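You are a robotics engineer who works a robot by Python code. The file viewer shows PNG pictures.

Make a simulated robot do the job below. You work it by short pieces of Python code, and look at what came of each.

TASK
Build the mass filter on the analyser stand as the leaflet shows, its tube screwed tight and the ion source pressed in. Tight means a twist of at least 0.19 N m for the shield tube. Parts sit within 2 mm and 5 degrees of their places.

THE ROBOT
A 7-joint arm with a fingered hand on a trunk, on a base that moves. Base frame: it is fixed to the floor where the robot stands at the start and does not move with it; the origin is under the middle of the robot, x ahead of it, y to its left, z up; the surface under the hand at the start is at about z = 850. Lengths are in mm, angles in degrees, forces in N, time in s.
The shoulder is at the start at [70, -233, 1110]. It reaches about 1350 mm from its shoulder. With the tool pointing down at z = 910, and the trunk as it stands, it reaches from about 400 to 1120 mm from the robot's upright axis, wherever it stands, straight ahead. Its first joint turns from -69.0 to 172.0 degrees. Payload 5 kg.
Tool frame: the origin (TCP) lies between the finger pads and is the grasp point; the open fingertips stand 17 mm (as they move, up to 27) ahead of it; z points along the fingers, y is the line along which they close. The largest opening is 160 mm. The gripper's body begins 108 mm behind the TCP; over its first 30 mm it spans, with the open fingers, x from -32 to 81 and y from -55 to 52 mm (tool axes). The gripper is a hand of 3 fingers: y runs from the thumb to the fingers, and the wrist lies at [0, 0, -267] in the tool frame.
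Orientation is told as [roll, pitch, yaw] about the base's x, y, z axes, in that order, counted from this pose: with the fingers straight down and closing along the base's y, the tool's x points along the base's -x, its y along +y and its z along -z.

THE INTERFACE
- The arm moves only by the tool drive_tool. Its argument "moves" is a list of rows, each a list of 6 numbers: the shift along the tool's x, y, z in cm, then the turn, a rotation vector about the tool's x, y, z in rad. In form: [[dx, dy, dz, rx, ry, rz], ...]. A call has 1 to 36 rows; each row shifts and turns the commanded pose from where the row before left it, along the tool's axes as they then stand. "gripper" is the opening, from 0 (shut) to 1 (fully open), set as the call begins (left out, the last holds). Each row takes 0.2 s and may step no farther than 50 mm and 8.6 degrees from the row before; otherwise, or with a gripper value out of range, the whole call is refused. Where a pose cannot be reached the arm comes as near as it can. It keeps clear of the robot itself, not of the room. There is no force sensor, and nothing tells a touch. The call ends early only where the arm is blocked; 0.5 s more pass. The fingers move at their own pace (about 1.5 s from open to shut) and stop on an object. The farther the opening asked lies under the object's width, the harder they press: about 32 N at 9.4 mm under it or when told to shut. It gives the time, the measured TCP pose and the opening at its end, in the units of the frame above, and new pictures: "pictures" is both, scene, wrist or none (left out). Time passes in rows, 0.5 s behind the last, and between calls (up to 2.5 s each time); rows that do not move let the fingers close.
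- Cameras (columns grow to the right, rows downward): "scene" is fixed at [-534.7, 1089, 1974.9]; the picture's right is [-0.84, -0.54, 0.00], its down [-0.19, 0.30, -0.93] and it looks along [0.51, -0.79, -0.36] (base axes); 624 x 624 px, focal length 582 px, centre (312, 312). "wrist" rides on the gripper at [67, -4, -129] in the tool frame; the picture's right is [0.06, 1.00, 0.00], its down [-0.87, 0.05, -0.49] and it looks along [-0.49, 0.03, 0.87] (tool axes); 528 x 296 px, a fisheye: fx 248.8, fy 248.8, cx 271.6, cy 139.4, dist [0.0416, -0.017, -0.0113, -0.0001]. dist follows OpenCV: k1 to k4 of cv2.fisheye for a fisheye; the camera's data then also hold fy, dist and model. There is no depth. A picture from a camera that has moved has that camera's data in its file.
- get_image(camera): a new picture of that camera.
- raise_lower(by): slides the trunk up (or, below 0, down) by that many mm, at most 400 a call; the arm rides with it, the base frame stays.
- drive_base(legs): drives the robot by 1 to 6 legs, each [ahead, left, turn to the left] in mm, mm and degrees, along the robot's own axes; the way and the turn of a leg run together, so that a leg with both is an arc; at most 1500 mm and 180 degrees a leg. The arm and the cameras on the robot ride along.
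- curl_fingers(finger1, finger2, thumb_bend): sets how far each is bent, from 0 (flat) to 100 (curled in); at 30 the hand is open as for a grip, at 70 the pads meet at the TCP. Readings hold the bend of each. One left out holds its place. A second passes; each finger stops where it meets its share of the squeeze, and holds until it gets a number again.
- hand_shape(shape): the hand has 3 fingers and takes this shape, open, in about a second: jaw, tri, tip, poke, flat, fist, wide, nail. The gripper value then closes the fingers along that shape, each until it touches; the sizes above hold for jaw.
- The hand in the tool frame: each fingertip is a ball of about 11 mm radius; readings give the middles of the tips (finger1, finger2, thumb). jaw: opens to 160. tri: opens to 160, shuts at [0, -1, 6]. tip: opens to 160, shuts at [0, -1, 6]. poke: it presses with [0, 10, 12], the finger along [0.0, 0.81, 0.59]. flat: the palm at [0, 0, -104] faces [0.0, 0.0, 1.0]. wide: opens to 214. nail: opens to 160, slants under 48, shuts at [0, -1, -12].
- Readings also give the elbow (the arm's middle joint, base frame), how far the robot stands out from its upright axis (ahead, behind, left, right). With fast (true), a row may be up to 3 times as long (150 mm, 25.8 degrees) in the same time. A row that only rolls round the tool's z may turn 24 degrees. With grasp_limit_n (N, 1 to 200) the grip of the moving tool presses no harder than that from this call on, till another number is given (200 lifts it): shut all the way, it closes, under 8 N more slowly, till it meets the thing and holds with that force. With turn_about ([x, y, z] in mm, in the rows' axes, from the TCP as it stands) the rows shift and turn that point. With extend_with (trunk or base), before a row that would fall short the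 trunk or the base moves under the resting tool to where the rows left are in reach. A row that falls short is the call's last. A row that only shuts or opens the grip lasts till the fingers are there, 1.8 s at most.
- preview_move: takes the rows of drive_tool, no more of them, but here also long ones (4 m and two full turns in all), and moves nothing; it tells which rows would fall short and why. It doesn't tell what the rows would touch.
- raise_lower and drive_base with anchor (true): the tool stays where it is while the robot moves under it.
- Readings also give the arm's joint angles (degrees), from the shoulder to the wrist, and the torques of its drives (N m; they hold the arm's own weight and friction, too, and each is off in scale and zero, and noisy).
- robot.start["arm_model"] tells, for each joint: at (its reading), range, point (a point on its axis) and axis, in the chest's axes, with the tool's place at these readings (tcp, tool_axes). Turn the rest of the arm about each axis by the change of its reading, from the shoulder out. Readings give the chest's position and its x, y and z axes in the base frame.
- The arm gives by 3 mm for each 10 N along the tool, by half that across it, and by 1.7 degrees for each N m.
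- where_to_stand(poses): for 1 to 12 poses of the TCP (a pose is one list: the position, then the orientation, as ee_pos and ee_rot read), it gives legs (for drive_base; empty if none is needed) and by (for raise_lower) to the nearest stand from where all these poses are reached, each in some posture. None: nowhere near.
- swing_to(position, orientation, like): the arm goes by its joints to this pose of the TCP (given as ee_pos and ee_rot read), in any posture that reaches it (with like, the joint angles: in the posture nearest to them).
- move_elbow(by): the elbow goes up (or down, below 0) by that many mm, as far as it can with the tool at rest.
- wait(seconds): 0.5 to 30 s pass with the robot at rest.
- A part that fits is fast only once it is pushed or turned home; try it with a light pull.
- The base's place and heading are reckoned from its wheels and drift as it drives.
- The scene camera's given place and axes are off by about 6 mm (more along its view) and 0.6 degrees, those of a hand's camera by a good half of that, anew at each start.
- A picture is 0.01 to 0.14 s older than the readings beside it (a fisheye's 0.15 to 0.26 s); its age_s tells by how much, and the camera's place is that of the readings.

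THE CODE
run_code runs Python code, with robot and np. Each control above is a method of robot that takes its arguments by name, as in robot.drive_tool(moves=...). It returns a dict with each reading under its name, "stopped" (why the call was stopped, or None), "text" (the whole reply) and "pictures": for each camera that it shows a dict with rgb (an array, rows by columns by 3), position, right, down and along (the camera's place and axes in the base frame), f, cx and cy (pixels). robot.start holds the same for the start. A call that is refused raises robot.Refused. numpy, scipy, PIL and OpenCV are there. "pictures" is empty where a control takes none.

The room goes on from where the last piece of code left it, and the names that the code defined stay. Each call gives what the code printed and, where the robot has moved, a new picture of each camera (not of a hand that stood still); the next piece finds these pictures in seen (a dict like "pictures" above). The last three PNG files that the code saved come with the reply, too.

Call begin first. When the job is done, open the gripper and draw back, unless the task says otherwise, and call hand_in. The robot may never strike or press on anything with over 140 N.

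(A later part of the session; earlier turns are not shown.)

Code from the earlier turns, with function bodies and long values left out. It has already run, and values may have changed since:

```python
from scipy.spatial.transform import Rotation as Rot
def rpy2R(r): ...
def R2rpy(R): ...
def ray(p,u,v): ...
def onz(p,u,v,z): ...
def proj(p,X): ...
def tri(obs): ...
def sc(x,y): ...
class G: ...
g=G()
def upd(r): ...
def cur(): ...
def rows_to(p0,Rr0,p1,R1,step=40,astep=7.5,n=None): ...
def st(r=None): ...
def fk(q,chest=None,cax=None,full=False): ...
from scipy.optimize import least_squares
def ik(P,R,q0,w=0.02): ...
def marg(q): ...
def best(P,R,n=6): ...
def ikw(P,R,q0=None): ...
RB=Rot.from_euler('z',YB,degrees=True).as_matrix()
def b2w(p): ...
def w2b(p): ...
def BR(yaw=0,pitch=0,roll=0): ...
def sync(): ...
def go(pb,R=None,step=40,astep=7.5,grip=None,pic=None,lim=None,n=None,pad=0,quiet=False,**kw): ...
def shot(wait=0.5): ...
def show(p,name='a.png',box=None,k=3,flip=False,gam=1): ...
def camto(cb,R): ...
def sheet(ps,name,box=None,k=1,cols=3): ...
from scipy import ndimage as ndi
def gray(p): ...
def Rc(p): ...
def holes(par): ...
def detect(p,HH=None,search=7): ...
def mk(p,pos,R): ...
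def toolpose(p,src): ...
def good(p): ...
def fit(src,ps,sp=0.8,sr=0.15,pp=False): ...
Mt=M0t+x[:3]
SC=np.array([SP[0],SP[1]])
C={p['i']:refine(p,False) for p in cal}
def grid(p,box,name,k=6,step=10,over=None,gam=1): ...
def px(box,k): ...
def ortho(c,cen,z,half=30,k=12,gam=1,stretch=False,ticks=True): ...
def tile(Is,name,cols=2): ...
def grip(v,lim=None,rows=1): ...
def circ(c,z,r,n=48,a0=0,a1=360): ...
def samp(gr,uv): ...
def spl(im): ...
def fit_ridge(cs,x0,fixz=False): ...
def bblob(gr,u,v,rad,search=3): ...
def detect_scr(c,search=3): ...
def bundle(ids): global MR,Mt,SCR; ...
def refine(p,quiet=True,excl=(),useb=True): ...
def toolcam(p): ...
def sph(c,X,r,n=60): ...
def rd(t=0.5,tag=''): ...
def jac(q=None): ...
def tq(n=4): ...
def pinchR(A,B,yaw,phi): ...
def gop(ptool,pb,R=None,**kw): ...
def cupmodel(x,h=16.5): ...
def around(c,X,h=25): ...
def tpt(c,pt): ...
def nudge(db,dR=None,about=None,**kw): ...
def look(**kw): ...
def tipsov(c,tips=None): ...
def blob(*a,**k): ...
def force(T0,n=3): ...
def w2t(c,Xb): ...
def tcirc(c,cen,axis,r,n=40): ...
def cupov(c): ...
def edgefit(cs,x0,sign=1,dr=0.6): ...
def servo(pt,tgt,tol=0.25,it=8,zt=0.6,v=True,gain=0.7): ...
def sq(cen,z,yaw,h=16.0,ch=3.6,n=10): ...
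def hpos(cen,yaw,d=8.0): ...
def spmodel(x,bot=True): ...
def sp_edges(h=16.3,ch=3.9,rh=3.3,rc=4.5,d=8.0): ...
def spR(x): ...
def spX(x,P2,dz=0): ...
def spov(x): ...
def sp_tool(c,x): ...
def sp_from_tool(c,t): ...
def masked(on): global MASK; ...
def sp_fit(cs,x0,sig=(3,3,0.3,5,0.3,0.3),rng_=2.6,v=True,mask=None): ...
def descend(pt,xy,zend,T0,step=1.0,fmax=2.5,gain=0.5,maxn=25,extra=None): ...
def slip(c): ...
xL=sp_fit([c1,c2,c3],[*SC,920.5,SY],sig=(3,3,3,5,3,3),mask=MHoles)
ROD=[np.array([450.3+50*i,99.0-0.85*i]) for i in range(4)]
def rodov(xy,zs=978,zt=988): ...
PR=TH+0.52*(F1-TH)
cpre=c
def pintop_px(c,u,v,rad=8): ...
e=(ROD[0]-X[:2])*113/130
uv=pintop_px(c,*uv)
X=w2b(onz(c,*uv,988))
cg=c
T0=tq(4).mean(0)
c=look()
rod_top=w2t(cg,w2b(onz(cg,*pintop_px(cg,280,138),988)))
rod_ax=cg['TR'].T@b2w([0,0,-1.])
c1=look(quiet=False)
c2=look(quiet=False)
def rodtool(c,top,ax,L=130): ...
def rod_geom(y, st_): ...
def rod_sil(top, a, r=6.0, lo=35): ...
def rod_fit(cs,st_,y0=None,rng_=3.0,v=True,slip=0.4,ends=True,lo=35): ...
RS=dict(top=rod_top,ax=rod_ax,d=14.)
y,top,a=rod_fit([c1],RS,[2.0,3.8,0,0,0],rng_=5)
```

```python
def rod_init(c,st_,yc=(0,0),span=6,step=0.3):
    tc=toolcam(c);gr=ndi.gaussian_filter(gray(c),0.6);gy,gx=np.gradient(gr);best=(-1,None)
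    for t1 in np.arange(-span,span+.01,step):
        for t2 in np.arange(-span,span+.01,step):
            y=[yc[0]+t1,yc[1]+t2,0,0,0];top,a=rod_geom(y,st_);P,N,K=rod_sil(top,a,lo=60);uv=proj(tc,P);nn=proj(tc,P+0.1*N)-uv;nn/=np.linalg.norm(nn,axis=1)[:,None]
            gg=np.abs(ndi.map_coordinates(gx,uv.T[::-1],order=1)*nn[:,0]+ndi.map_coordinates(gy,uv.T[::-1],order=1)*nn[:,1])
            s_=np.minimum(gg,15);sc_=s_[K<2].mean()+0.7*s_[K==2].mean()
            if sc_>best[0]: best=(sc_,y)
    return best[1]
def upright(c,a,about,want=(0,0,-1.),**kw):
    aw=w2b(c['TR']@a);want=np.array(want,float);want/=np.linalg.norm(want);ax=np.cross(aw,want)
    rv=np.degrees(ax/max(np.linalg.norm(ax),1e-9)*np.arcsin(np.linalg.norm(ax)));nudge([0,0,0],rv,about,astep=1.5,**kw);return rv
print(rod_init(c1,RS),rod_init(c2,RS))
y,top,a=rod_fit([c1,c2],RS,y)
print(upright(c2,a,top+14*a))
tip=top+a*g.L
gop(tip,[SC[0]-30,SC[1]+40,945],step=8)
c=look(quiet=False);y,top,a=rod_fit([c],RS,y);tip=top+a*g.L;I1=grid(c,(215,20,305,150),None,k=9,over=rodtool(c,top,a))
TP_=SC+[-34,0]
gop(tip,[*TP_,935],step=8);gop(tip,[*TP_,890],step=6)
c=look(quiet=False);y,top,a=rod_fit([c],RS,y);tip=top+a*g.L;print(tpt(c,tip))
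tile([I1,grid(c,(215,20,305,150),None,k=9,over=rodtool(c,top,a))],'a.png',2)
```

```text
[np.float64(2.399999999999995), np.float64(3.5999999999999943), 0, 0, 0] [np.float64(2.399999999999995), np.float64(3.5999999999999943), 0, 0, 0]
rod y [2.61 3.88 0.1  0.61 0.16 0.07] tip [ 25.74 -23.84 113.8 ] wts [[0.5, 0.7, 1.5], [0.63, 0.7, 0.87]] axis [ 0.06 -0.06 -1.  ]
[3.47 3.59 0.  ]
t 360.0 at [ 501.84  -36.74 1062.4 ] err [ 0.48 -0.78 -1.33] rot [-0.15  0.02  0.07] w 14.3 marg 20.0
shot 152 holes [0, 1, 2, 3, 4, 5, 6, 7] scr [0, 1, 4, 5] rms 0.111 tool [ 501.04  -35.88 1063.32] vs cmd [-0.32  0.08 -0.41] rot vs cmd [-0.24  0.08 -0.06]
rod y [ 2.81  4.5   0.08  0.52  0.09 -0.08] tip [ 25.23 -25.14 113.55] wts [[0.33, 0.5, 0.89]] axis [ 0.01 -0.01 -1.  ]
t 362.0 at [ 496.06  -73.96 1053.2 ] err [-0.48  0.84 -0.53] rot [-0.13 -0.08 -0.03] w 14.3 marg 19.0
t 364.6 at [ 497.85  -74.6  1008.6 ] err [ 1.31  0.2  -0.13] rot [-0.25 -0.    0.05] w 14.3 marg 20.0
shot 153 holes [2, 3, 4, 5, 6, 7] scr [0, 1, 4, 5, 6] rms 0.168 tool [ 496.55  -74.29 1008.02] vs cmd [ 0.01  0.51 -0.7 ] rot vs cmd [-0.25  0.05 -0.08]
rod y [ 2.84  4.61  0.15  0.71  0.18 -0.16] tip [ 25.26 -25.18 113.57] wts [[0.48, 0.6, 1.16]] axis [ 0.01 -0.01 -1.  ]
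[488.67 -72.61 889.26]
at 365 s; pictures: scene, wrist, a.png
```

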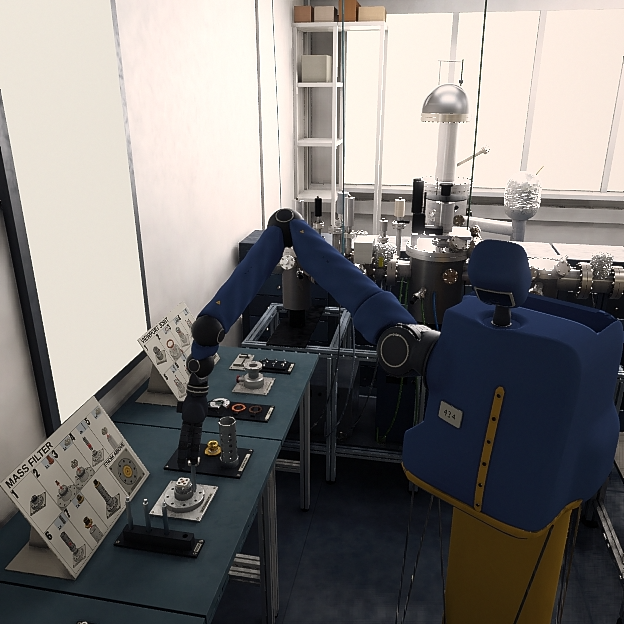

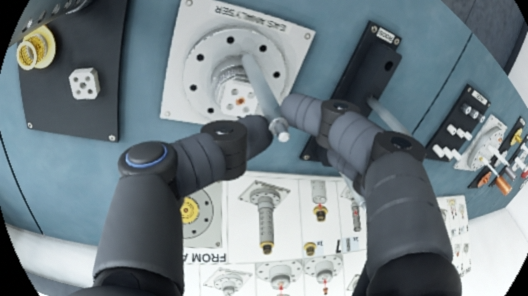

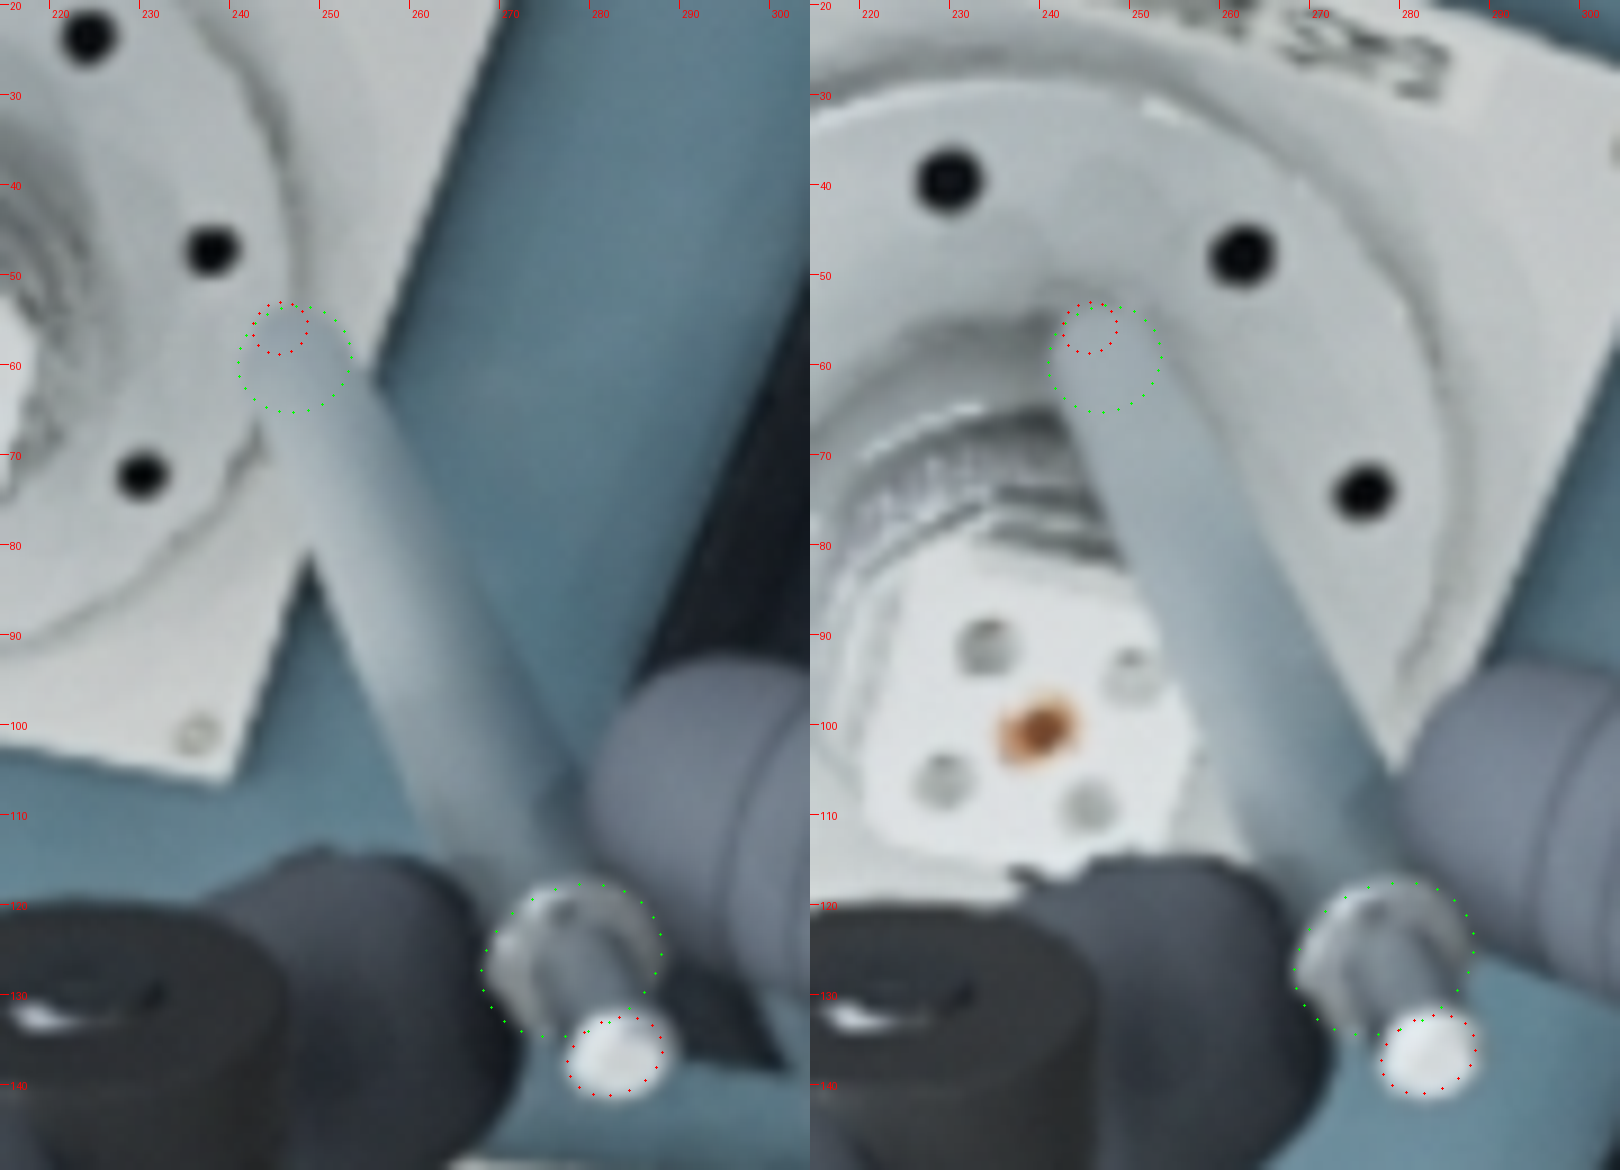

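```python
nudge([0,0,-8],step=3);T0=tq(5).mean(0);rec=[]
for k in range(13):
    nudge([0,0,-1]);F=force(T0,3);c=refine(shot(0));pt=pintop_px(c,283,137);rec.append((tpt(c,tip)[2],g.cp[2],F[2]));print(tpt(c,tip),round(g.cp[2],1),'F',F,np.round(pt,2))
    if F[2]<-3.5: break
I1=grid(c,(215,20,305,150),None,k=9,over=rodtool(c,top,a))
nudge([0,0,8],step=3);c=look();print(np.round(pintop_px(c,283,137),2))
tile([I1,grid(c,(215,20,305,150),None,k=9,over=rodtool(c,top,a))],'a.png',2)
```

```text
[488.75 -73.41 880.92] 999.7 F [-0.57  0.05  0.33] [282.97 136.82]
[488.22 -72.59 879.72] 998.7 F [-0.37  0.14  0.4 ] [283.01 136.8 ]
[488.37 -72.86 878.63] 997.7 F [-1.04 -0.51  1.08] [283.01 136.79]
[488.5  -73.12 877.68] 996.7 F [-1.37 -0.55  1.72] [283.01 136.79]
[488.09 -73.34 876.6 ] 995.7 F [-1.39 -0.91  1.5 ] [283.04 136.78]
[487.88 -72.59 875.36] 994.7 F [-0.44 -0.44  0.16] [283.03 136.77]
[488.32 -72.63 874.72] 993.7 F [-0.72 -0.77  0.28] [283.22 137.04]
[487.77 -72.94 874.38] 992.7 F [-0.52 -0.75 -1.5 ] [283.53 137.27]
[487.86 -71.96 873.79] 991.7 F [-1.15 -1.01 -2.93] [284.66 137.73]
[487.71 -72.05 873.48] 990.7 F [-0.59 -0.68 -4.97] [285.02 137.88]
[284.72 136.89]
at 390 s; pictures: scene, wrist, a.png
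```

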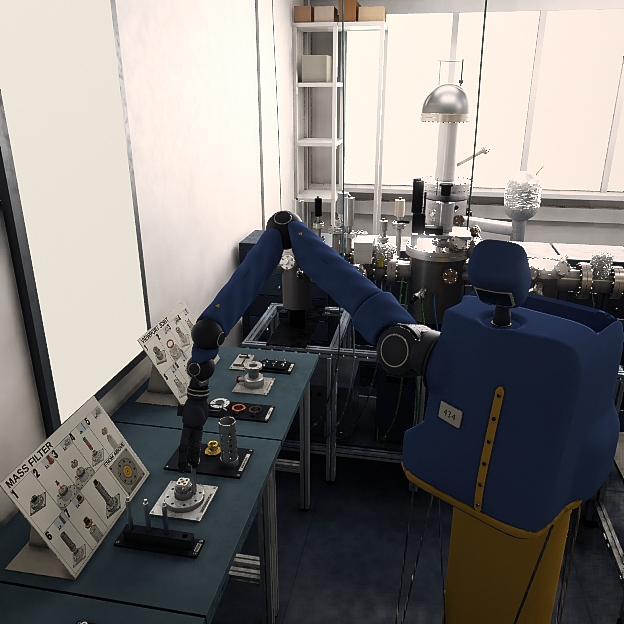

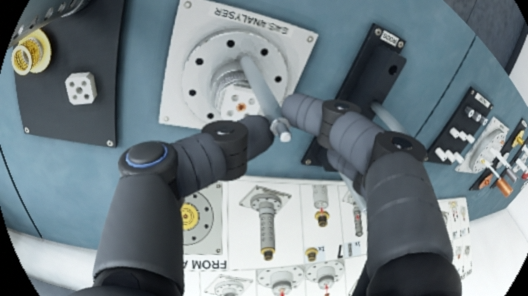

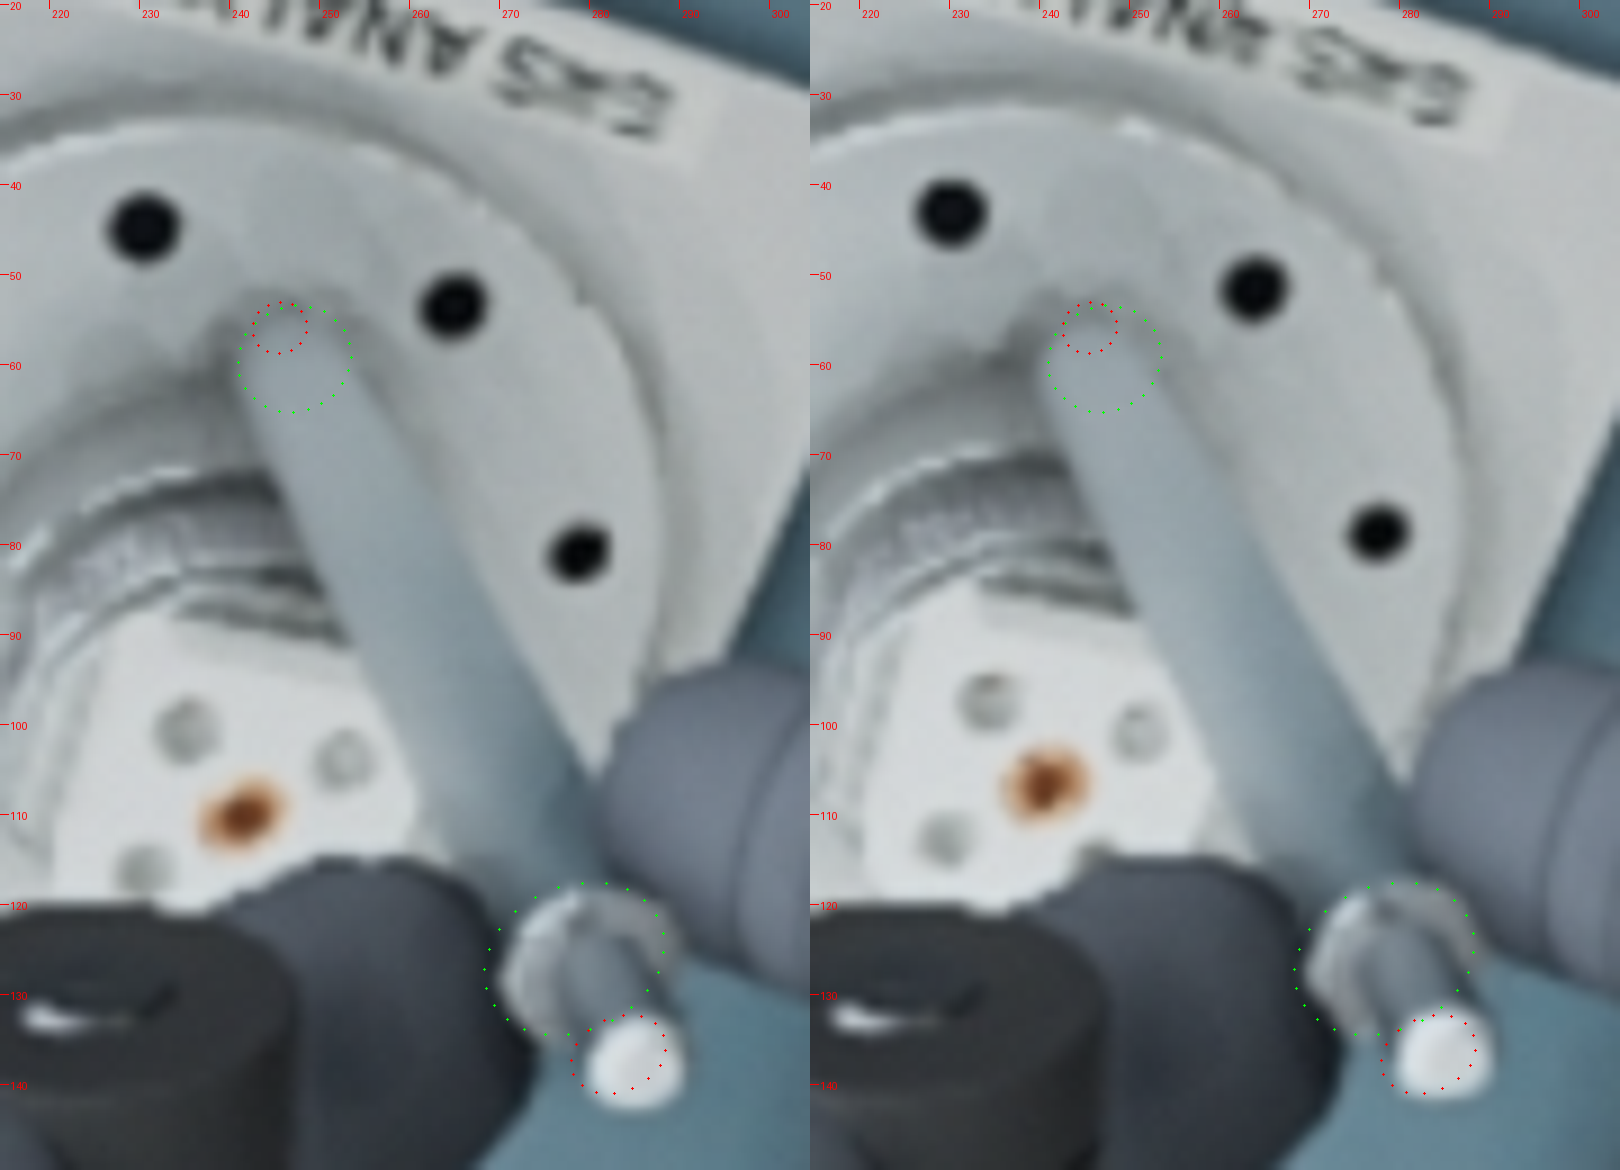

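```python
g.L=130.5
xL[4:]=0;xL[2]=920.1;HP=hpos(xL,xL[3]);print(HP)
nudge([0,0,50],step=6)
gop(top+a*g.L,[*HP[0],931],step=5)
def rodlook(y,v=True,**kw):
    c=look();y,top,a=rod_fit([c],RS,y,v=v,**kw);c['rod']=(y,top,a);return c,y,top,a
c,y,top,a=rodlook(y);print(upright(c,a,top+a*g.L))
c,y,top,a=rodlook(y);print(tpt(c,top+a*g.L))
def rodshow(c,top,a,k=16,h=26,name=None,gam=1):
    return grid(c,around(c,c['TP']+c['TR']@(top+a*(g.L-16)),h),name,k=k,gam=gam,over=rodtool(c,top,a,g.L)+[(circ(h_,920.1,3.5,16),'blue') for h_ in HP])
rodshow(c,top,a,name='a.png')
```

```text
[[530.73 -64.83]
 [514.73 -64.51]
 [514.41 -80.5 ]
 [530.4  -80.83]]
t 394.6 at [ 537.72  -65.35 1050.1 ] err [-0.79  1.66 -0.16] rot [-0.27  0.1  -0.05] w 14.1 marg 25.0
rod y [-0.98  6.13 -3.52  1.17 -2.94  0.02] tip [ 28.87 -26.81 108.35] wts [[0.38, 0.3, 0.57]] axis [-0.05 -0.06 -1.  ]
[ 3.16 -2.8   0.  ]
rod y [-2.11  6.78 -4.91  0.34 -1.64 -0.22] tip [ 31.92 -28.41 106.21] wts [[0.38, 0.33, 0.78]] axis [-0.02 -0.01 -1.  ]
[523.25 -70.57 936.91]
at 397 s; pictures: scene, wrist, a.png
```

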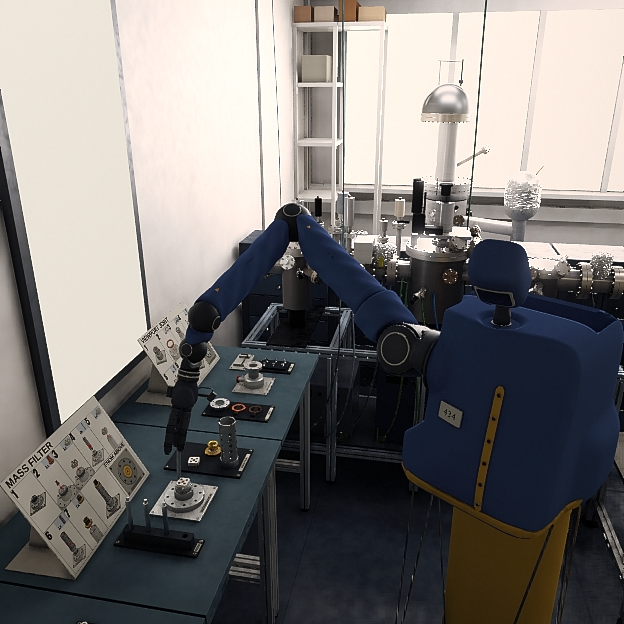

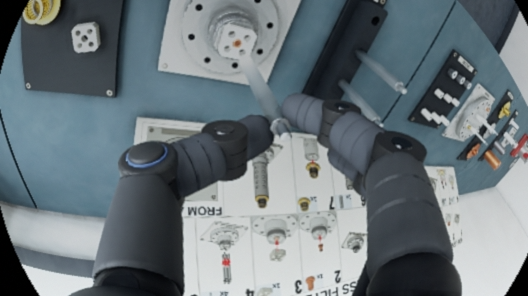

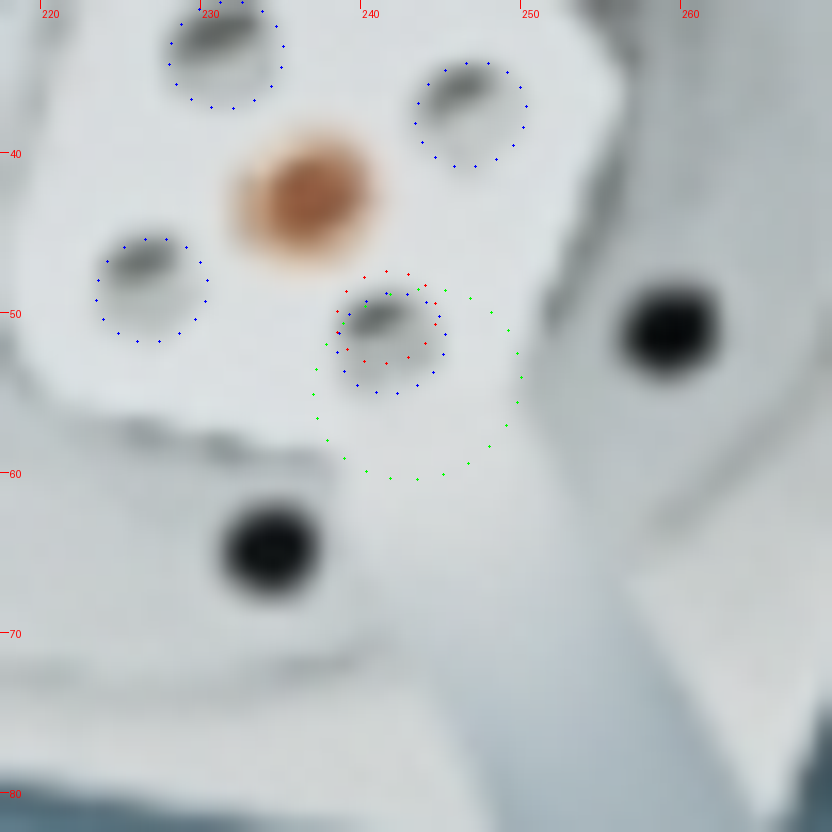

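```python
nudge([0,0,6]);nudge([0,0,0],[-3.16,2.8,0],top+a*g.L,astep=1.5)
y=np.array([2.84,5.0,0.15,1.2,0.18,0]);top,a=rod_geom(y,RS)
def backdrop(tip,target,z):
    # where the tip must be so that it is seen in front of the bench point 'target'
    d=w2b(g.cR@(tip-Mt));t=np.array(target,float);return t+d*(z-t[2])/d[2]
gop(top+a*g.L,[470,60,938],step=8)
pb=backdrop(top+a*g.L,[468,99,888],925);print(pb)
gop(top+a*g.L,pb,step=6)
c=look(quiet=False);y0=rod_init(c,RS,(2.8,5),span=3);print(y0);y,top,a=rod_fit([c],RS,y0)
grid(c,(215,20,305,150),'a.png',k=9,over=rodtool(c,top,a,g.L))
```

```text
t 402.5 at [ 477.76   59.82 1056.  ] err [ 0.08  1.7  -1.13] rot [-0.03 -0.05 -0.12] w 14.1 marg 20.0
[456.55  89.9  925.  ]
t 404.2 at [ 464.99   89.36 1043.2 ] err [ 0.76  1.33 -0.93] rot [ 0.06 -0.02 -0.1 ] w 14.1 marg 20.0
shot 167 holes [0, 1, 2, 3, 4, 5] scr [0, 5] rms 0.162 tool [ 464.73   89.76 1043.38] vs cmd [ 0.5   1.73 -0.74] rot vs cmd [ 0.07  0.03 -0.09]
[np.float64(3.6999999999999975), np.float64(4.999999999999998), 0, 0, 0]
rod y [ 3.72  5.77 -0.03  1.21 -0.   -0.03] tip [ 23.25 -26.99 113.52] wts [[0.47, 0.7, 1.5]] axis [ 0.03 -0.02 -1.  ]
at 405 s; pictures: scene, wrist, a.png
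```

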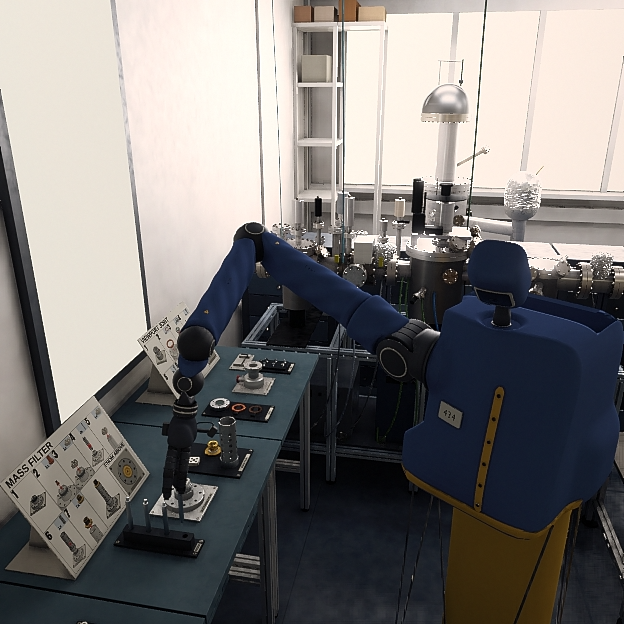

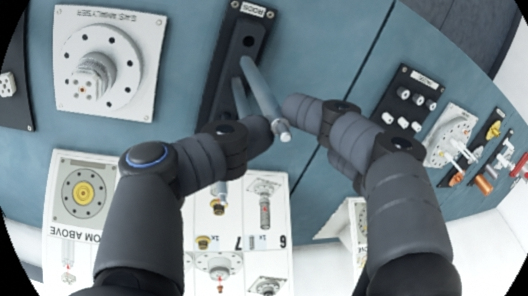

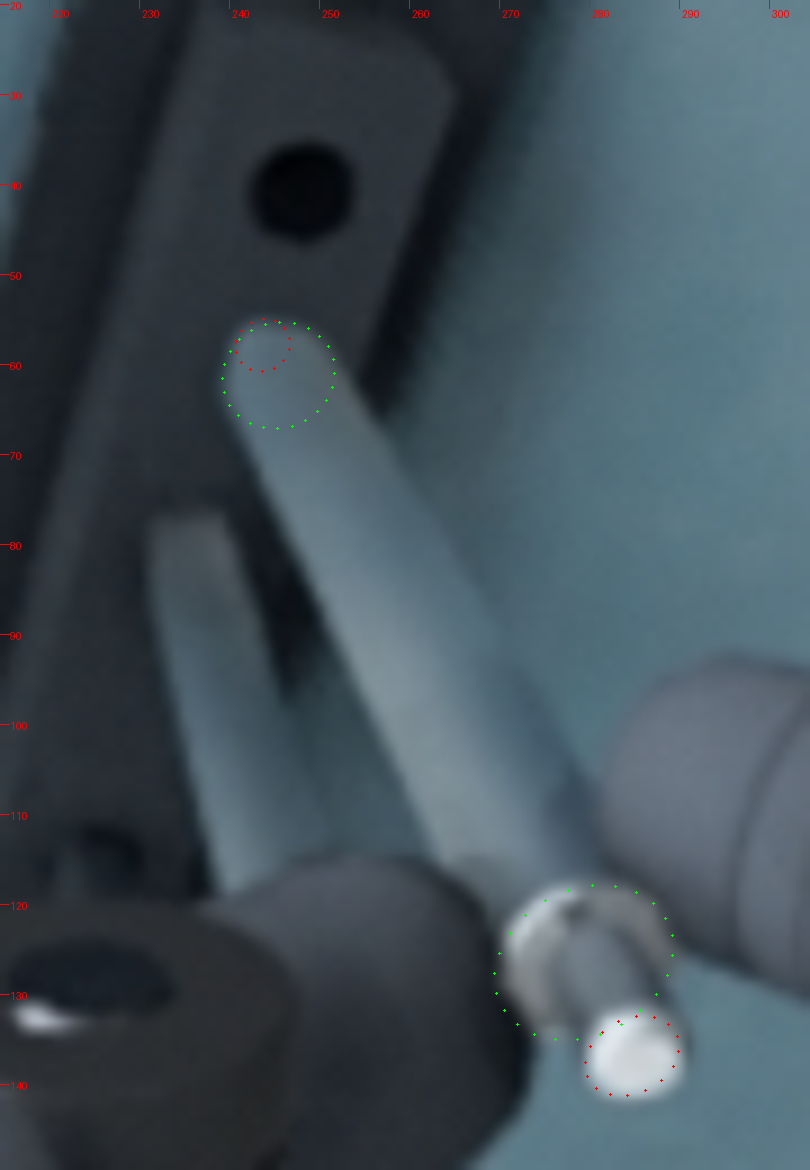

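```python
print(upright(c,a,top+a*g.L))
for k in range(3):
    c,y,top,a=rodlook(y);rd(2)
nudge([0,0,12]);nudge([50,-140,0],step=6);nudge([-50,140,0],step=6);nudge([0,0,-12])
for k in range(2):
    c,y,top,a=rodlook(y);print(np.round(pintop_px(c,284,137),2))
```

```text
[1.18 1.62 0.  ]
rod y [ 3.74  5.94 -0.04  1.21 -0.03 -0.02] tip [ 23.17 -27.31 113.43] wts [[0.4, 0.7, 1.5]] axis [-0.   -0.01 -1.  ]
 w 14.1 tips [[14.9, 16.3, 5.4], [-15.2, 50.3, 5.9], [-1.2, -8.5, 0.3]] bend [68.0, 50.0, 68.0]
rod y [ 3.77  5.92 -0.02  1.26  0.    0.04] tip [ 23.14 -27.23 113.47] wts [[0.44, 0.7, 1.5]] axis [ 0.   -0.01 -1.  ]
 w 14.1 tips [[14.9, 16.3, 5.4], [-15.2, 50.3, 5.9], [-1.2, -8.5, 0.3]] bend [68.0, 50.0, 68.0]
rod y [ 3.76  5.93 -0.02  1.24  0.    0.02] tip [ 23.16 -27.26 113.46] wts [[0.42, 0.7, 1.5]] axis [-0.   -0.01 -1.  ]
 w 14.1 tips [[14.9, 16.3, 5.4], [-15.2, 50.3, 5.9], [-1.2, -8.5, 0.3]] bend [68.0, 50.0, 68.0]
rod y [ 3.69  5.93 -0.05  1.19 -0.03 -0.03] tip [ 23.27 -27.3  113.41] wts [[0.41, 0.7, 1.5]] axis [-0.   -0.01 -1.  ]
[284.64 137.03]
rod y [ 3.69  5.94 -0.05  1.2  -0.03 -0.01] tip [ 23.25 -27.31 113.41] wts [[0.43, 0.7, 1.5]] axis [-0.   -0.01 -1.  ]
[284.64 137.03]
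at 427 s; pictures: scene, wrist
```

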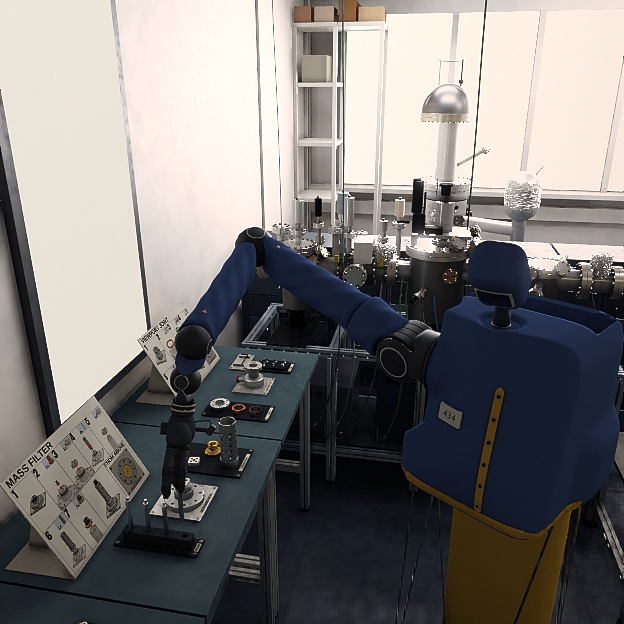

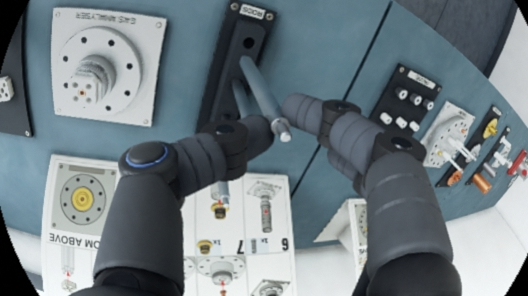

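```python
tip=top+a*g.L
nudge([0,0,12]);gop(tip,[*HP[0],935],step=6)
c=servo(tip,[*HP[0],922.5],tol=0.25,zt=0.8);T0=tq(4).mean(0)
I1=rodshow(c,top,a,k=14)
c=descend(tip,HP[0],915.5,T0,step=1.0,fmax=2.5)
tile([I1,rodshow(c,top,a,k=14)],'a.png',2)
```

```text
t 433.7 at [ 541.1  -67.4 1053.3] err [ 1.71  0.49 -0.3 ] rot [-0.12  0.14 -0.  ] w 14.2 marg 26.0
  err [ -0.6    0.33 -13.09] [0, 1, 2, 5, 6, 7]
  err [-0.02  0.51 -0.38] [0, 1, 2, 5, 6, 7]
  err [-0.45 -0.37  0.73] [0, 1, 2, 5, 6, 7]
  err [ 0.23 -0.07 -0.03] [0, 1, 2, 3, 5, 6, 7]
[530.66 -64.93 921.43] F [-0.27 -0.51  0.04] [0, 1, 2, 3, 5, 6, 7] 
[530.44 -65.02 920.3 ] F [-0.67 -0.88  0.76] [0, 1, 2, 3, 5, 6, 7] 
[530.98 -65.03 919.21] F [-0.11 -0.38  0.71] [0, 1, 2, 3, 5, 6, 7] 
[530.36 -64.28 918.15] F [-1.08 -1.12  1.21] [0, 1, 2, 3, 5, 6, 7] 
[530.71 -64.48 917.5 ] F [-0.48 -0.63  0.59] [0, 1, 2, 3, 5, 6, 7] 
[530.41 -64.64 916.38] F [-0.01 -0.59  0.43] [0, 1, 2, 3, 5, 6, 7] 
[530.96 -64.56 915.22] F [-1.49 -1.08  1.94] [0, 1, 2, 3, 5, 6, 7]
at 450 s; pictures: scene, wrist, a.png
```

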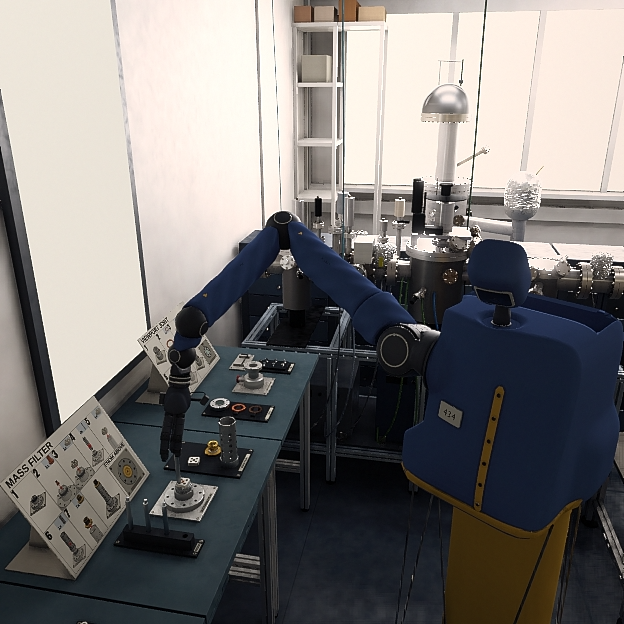

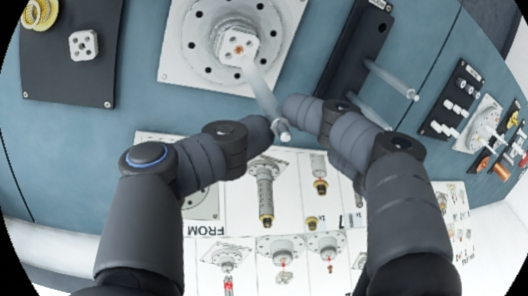

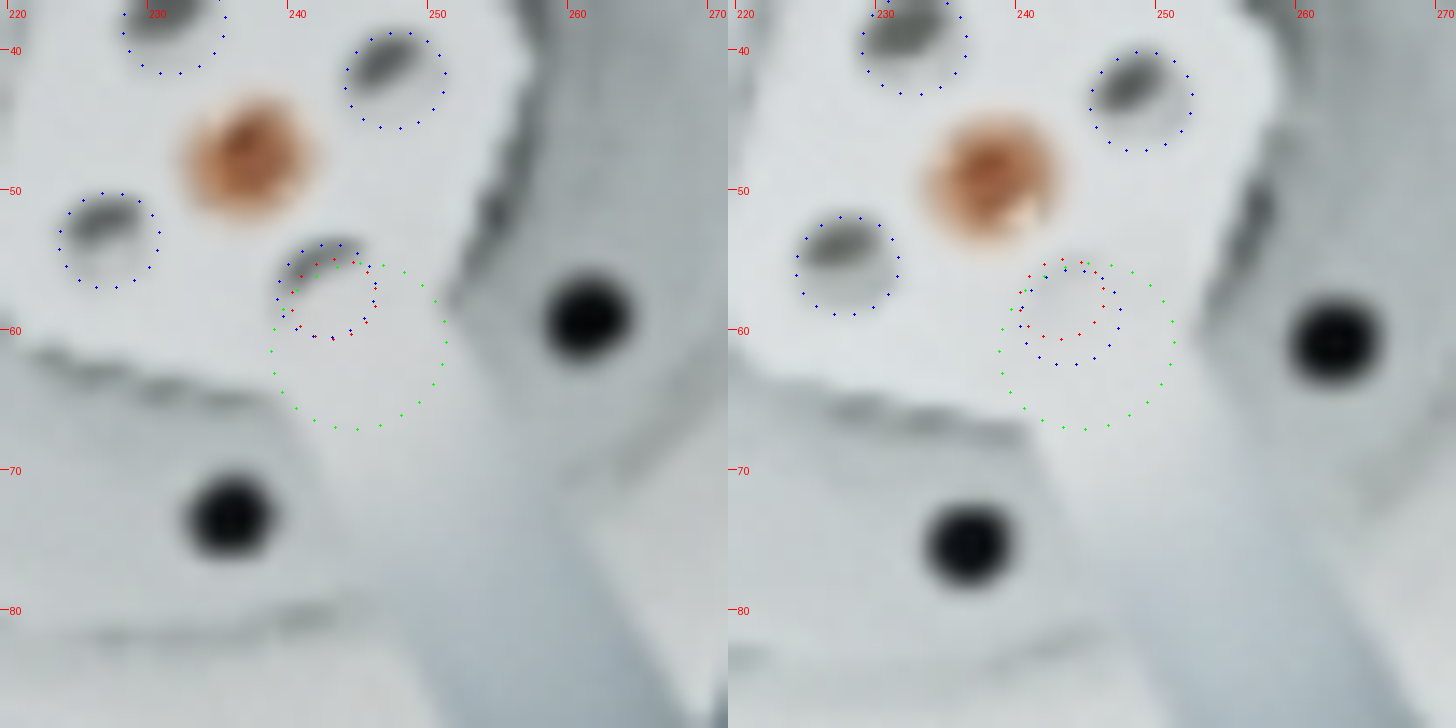

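```python
c=descend(tip,HP[0],909.0,T0,step=1.2,fmax=1.8)
r=upd(robot.curl_fingers(finger1=63,thumb_bend=63));print(r['fingertips']);rd(0.5)
c=look(quiet=False)
I1=grid(c,(215,20,325,160),None,k=7,over=rodov(HP[0],1030.4,1040.4)+tipsov(c))
nudge([0,0,40],step=6);c2=look(quiet=False)
tile([I1,grid(c2,(215,0,325,140),None,k=7,over=rodov(HP[0],1030.4,1040.4))],'a.png',2)
```

```text
[530.59 -65.1  914.2 ] F [-0.75 -1.27  1.11] [0, 1, 2, 3, 5, 6, 7] 
[530.45 -65.3  912.6 ] F [-0.44 -0.48  0.18] [0, 1, 2, 3, 5, 6, 7] 
[531.04 -65.27 911.47] F [-1.4  -1.04  1.58] [0, 1, 2, 3, 5, 6, 7] 
[530.49 -64.49 910.43] F [-0.65 -0.66  0.82] [0, 1, 2, 3, 5, 6, 7] 
[530.85 -64.58 910.01] F [-0.96 -0.95 -0.88] [0, 1, 2, 3, 5, 6, 7] 
[530.52 -64.68 909.46] F [-1.24 -1.26 -2.78] [0, 1, 2, 3, 5, 6, 7] 
[[14.7, 25.8, 6.3], [-15.2, 50.3, 5.9], [0.5, -25.2, 4.4]]
 w 37.8 tips [[14.7, 25.8, 6.3], [-15.2, 50.3, 5.9], [0.0, -26.3, 4.8]] bend [63.0, 50.0, 63.0]
shot 192 holes [0, 1, 2, 3, 5, 6, 7] scr [0, 1, 5, 6] rms 0.158 tool [ 539.49  -67.54 1026.75] vs cmd [0.52 0.11 0.2 ] rot vs cmd [-0.15  0.16 -0.07]
shot 193 holes [0, 1, 2, 5, 6, 7] scr [0, 1] rms 0.104 tool [ 539.46  -67.35 1066.79] vs cmd [0.49 0.3  0.24] rot vs cmd [-0.14  0.19 -0.06]
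at 464 s; pictures: scene, wrist, a.png
```

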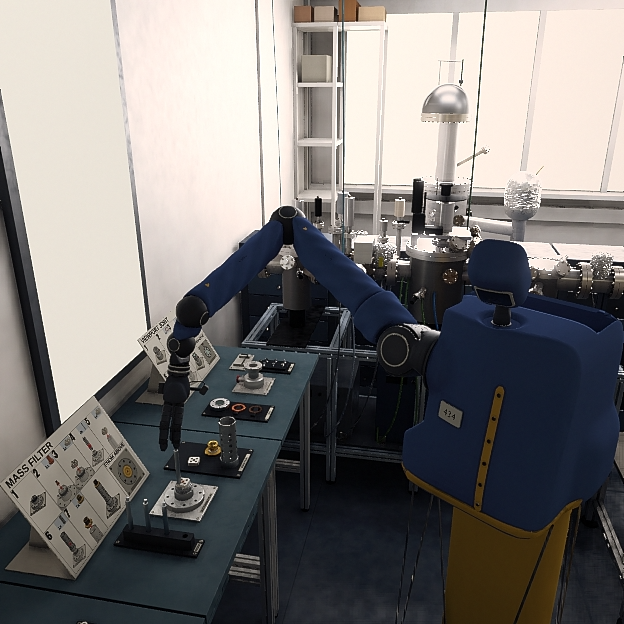

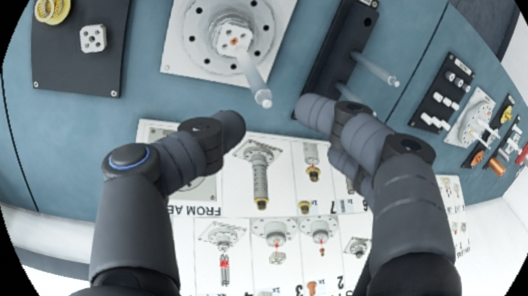

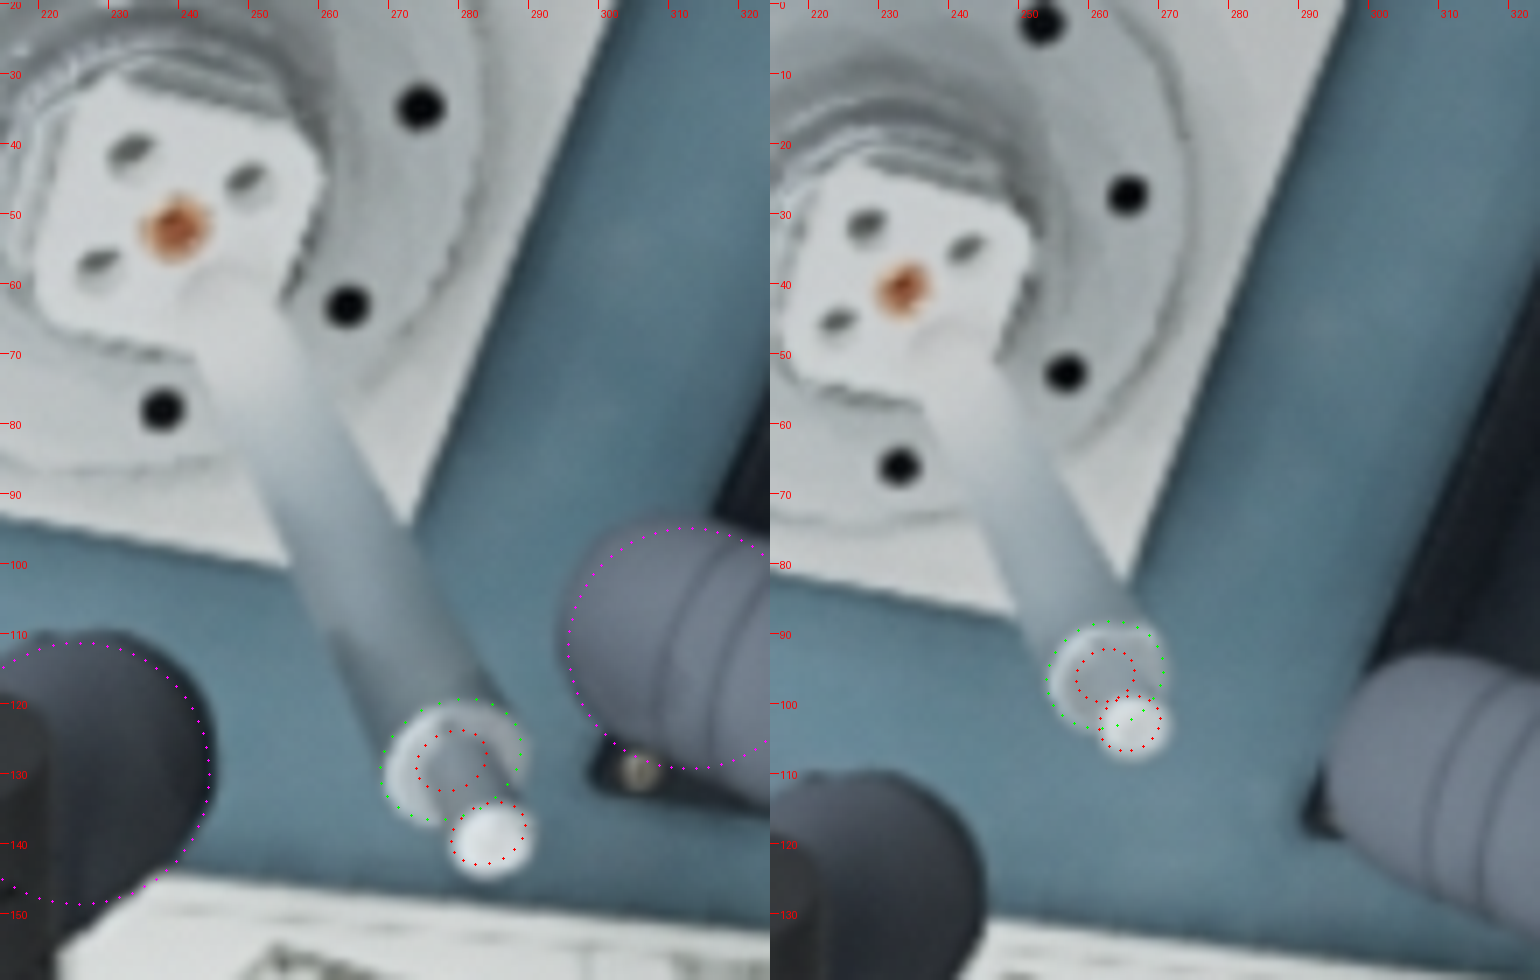

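```python
Rrod=g.cR.copy();RODIN=dict(top=top.copy(),a=a.copy());print(top,a,R2rpy(Rrod))
tc=toolcam(C[167])
def onx(c,u,v,x): o,d=ray(c,u,v);return o+d*(x-o[0])/d[0]
print('f1 joint',onx(tc,339,107,25),onx(tc,398,143,26),'thumb',onx(tc,228,129,11),onx(tc,148,156,14))
def fingermodel(f1,f2,th):
    S=[]
    for t,sg,r in ((f1,1,10.3),(f2,1,10.3),(th,-1,11.5)):
        t=np.array(t,float);sl=np.radians(np.interp(abs(t[1]),[10,50],[48,25]));d=np.array([0,sg*np.sin(sl),-np.cos(sl)]);o=np.array([0,sg*np.cos(sl),np.sin(sl)])
        for s_ in np.arange(0,30,3): S.append(np.r_[t+d*s_,r])
        S.append(np.r_[t+d*28,13.5])
        for xx in (-6,-3,0,3,6):
            for s_ in (-9,-5,0): S.append(np.r_[t+d*s_+o*9.5+[xx,0,0],1.2])
    return np.array(S)
def clear(S,R,top_t,topw,rods):
    X=(S[:,:3]-top_t)@R.T@RB+np.array(topw);best=99
    for h in rods:
        rr=np.hypot(X[:,0]-h[0],X[:,1]-h[1])
        for r,zt in ((6,1030.6),(3,1040.6)):
            dr=rr-r;dz=X[:,2]-zt;d=np.where(dz>0,np.hypot(np.maximum(dr,0),dz),dr)-S[:,3];best=min(best,d.min())
    return best
def yawR(R,d): return RB@Rot.from_euler('z',d,degrees=True).as_matrix()@RB.T@R
Sg=fingermodel([15,16,5],[-15,50,6],[-.5,-8.5,.3]);So=fingermodel([15,24,6],[-15,50,6],[0,-19,4.5])
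for name,h,rods in (('rod2',3,[0]),('rod2b',1,[0]),('rod3',1,[0,3]),('rod3b',3,[0,1]),('rod4',2,[0,1,3])):
    print(name,[(psi,round(clear(Sg,yawR(Rrod,psi-15),top,[*HP[h],1040.6],HP[rods]),1),round(clear(So,yawR(Rrod,psi-15),top,[*HP[h],1040.6],HP[rods]),1)) for psi in range(-90,251,10) if clear(Sg,yawR(Rrod,psi-15),top,[*HP[h],1040.6],HP[rods])>(-5.5 if name=='rod4' else -0.5)])
```

```text
[  6.08   8.83 -10.8 ] [ 0.13 -0.28  0.95] [15.98 -7.56 35.89]
f1 joint [25.   36.59 -8.37] [ 26.    53.82 -46.38] thumb [ 11.   -21.72 -14.56] [ 14.   -51.51 -48.54]
rod2 [(40, np.float64(1.0), np.float64(2.5)), (50, np.float64(3.0), np.float64(5.1)), (60, np.float64(4.8), np.float64(7.5)), (70, np.float64(2.7), np.float64(9.8)), (80, np.float64(0.5), np.float64(8.8)), (220, np.float64(1.3), np.float64(4.2)), (230, np.float64(3.5), np.float64(6.9)), (240, np.float64(4.2), np.float64(9.5)), (250, np.float64(2.3), np.float64(9.7))]
rod2b [(-50, np.float64(1.0), np.float64(2.5)), (-40, np.float64(3.0), np.float64(5.1)), (-30, np.float64(4.8), np.float64(7.5)), (-20, np.float64(2.7), np.float64(9.8)), (-10, np.float64(0.5), np.float64(8.8)), (130, np.float64(1.3), np.float64(4.2)), (140, np.float64(3.5), np.float64(6.9)), (150, np.float64(4.2), np.float64(9.5)), (160, np.float64(2.3), np.float64(9.7)), (170, np.float64(0.3), np.float64(7.4))]
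rod3 [(-50, np.float64(1.0), np.float64(2.5)), (-40, np.float64(0.8), np.float64(5.1)), (130, np.float64(1.3), np.float64(4.2)), (140, np.float64(1.8), np.float64(6.9)), (150, np.float64(-0.5), np.float64(3.6))]
rod3b [(70, np.float64(2.1), np.float64(0.4)), (80, np.float64(0.5), np.float64(3.8)), (250, np.float64(-0.0), np.float64(1.0))]
rod4 []
at 464 s; pictures: none, as the robot has not moved
```

```python
def pick_rod(i,zp=970):
    global RS
    gop(PR,[ROD[i][0]-10,70,1080],Rrod,step=20)
    grip(20/160,lim=10);rd(1);upd(robot.curl_fingers(finger2=50));rd(0.5)
    gop(PR,[*ROD[i],1015],step=15)
    c=look(quiet=False);X=w2b(onz(c,*pintop_px(c,*proj(c,b2w([*ROD[i],988]))[0]),988));print('rod at',X,ROD[i])
    c=servo(PR,[*ROD[i],990],tol=0.6,zt=1,it=2)
    X=w2b(onz(c,*pintop_px(c,*proj(c,b2w([*ROD[i],988]))[0]),988));print('rod at',X,ROD[i]);assert np.hypot(*(X[:2]-ROD[i]))<2
    xy=X[:2];c=servo(PR,[*xy,zp],tol=0.5,zt=0.7,it=4);cpre=c
    uv=pintop_px(c,*proj(c,b2w([*xy,988]))[0]);xy=w2b(onz(c,*uv,988))[:2]
    r=upd(robot.curl_fingers(finger1=80,thumb_bend=80));rd(0.5)
    c=look();uv=pintop_px(c,uv[0]+8,uv[1]);X=w2b(onz(c,*uv,988));print('pushed',X[:2]-xy)
    e=(xy-X[:2])*(zp-858)/130;nudge([e[0],e[1],0],step=1.5)
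    c=look();uv=pintop_px(c,*uv);X=w2b(onz(c,*uv,988));print('now',X[:2]-xy,uv)
    top=w2t(c,X);ax=b2w([*xy,858])-b2w(X);ax=c['TR'].T@ax/np.linalg.norm(ax)
    tips=np.array(g.last['fingertips']);d=((tips[0]+tips[2])/2-top)@ax;RS=dict(top=top,ax=ax,d=d);print(RS)
    tile([grid(cc,(220,30,330,160),None,k=8,over=rodov(xy)+tipsov(cc,cc['tips'])) for cc in (cpre,c)],'a.png',2)
    return c
c=pick_rod(1)
```

```text
t 466.2 at [ 498.56   69.28 1086.1 ] err [ 1.12 -1.4  -0.05] rot [-0.31  0.09 -0.13] w 37.4 marg 24.0
grip 0.125 w 27.6 tips [[14.4, 21.4, 5.3], [-14.3, 32.2, 6.1], [0.2, -21.6, 4.5]] bend [65.0, 59.0, 65.0] None
 w 20.8 tips [[15.3, 19.4, 6.2], [-15.4, 21.0, 5.8], [0.2, -21.6, 4.5]] bend [65.0, 65.0, 65.0]
 w 29.7 tips [[15.7, 21.3, 5.4], [-15.4, 47.3, 6.9], [0.2, -21.6, 4.5]] bend [65.0, 52.0, 65.0]
t 471.2 at [ 508.73   98.52 1021.1 ] err [ 1.29 -0.32 -0.05] rot [-0.21  0.11 -0.12] w 30.0 marg 26.0
shot 194 holes [0, 1, 2, 3, 4, 5] scr [0] rms 0.08 tool [ 508.92   99.32 1020.71] vs cmd [ 1.48  0.48 -0.44] rot vs cmd [-0.15  0.16 -0.08]
rod at [500.41  97.61 988.  ] [500.3   98.15]
  err [ -1.9   -0.48 -25.1 ] [0, 1, 2, 3, 4, 5]
  err [ 0.78 -0.66  0.03] [0, 1, 2, 3, 4, 5]
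rod at [500.36  97.86 988.  ] [500.3   98.15]
  err [  0.78  -0.84 -19.81] [0, 1, 2, 3, 4, 5]
  err [ 0.53  0.47 -0.25] [0, 1, 2, 3, 4, 5]
  err [ 0.37  0.34 -0.19] [0, 1, 2, 3, 4, 5]
  err [-0.39 -0.29  0.6 ] [0, 1, 2, 3, 4, 5]
 w 15.0 tips [[14.4, 15.0, 4.9], [-14.6, 50.7, 5.7], [-0.6, -9.5, 1.8]] bend [69.0, 50.0, 68.0]
pushed [-1.22  3.84]
now [-0.64  0.73] (np.float64(283.01532108771283), np.float64(137.93554422865992))
{'top': array([  6.14,   7.79, -12.13]), 'ax': array([ 0.13, -0.28,  0.95]), 'd': np.float64(16.23711982058233)}
at 481 s; pictures: scene, wrist, a.png
```

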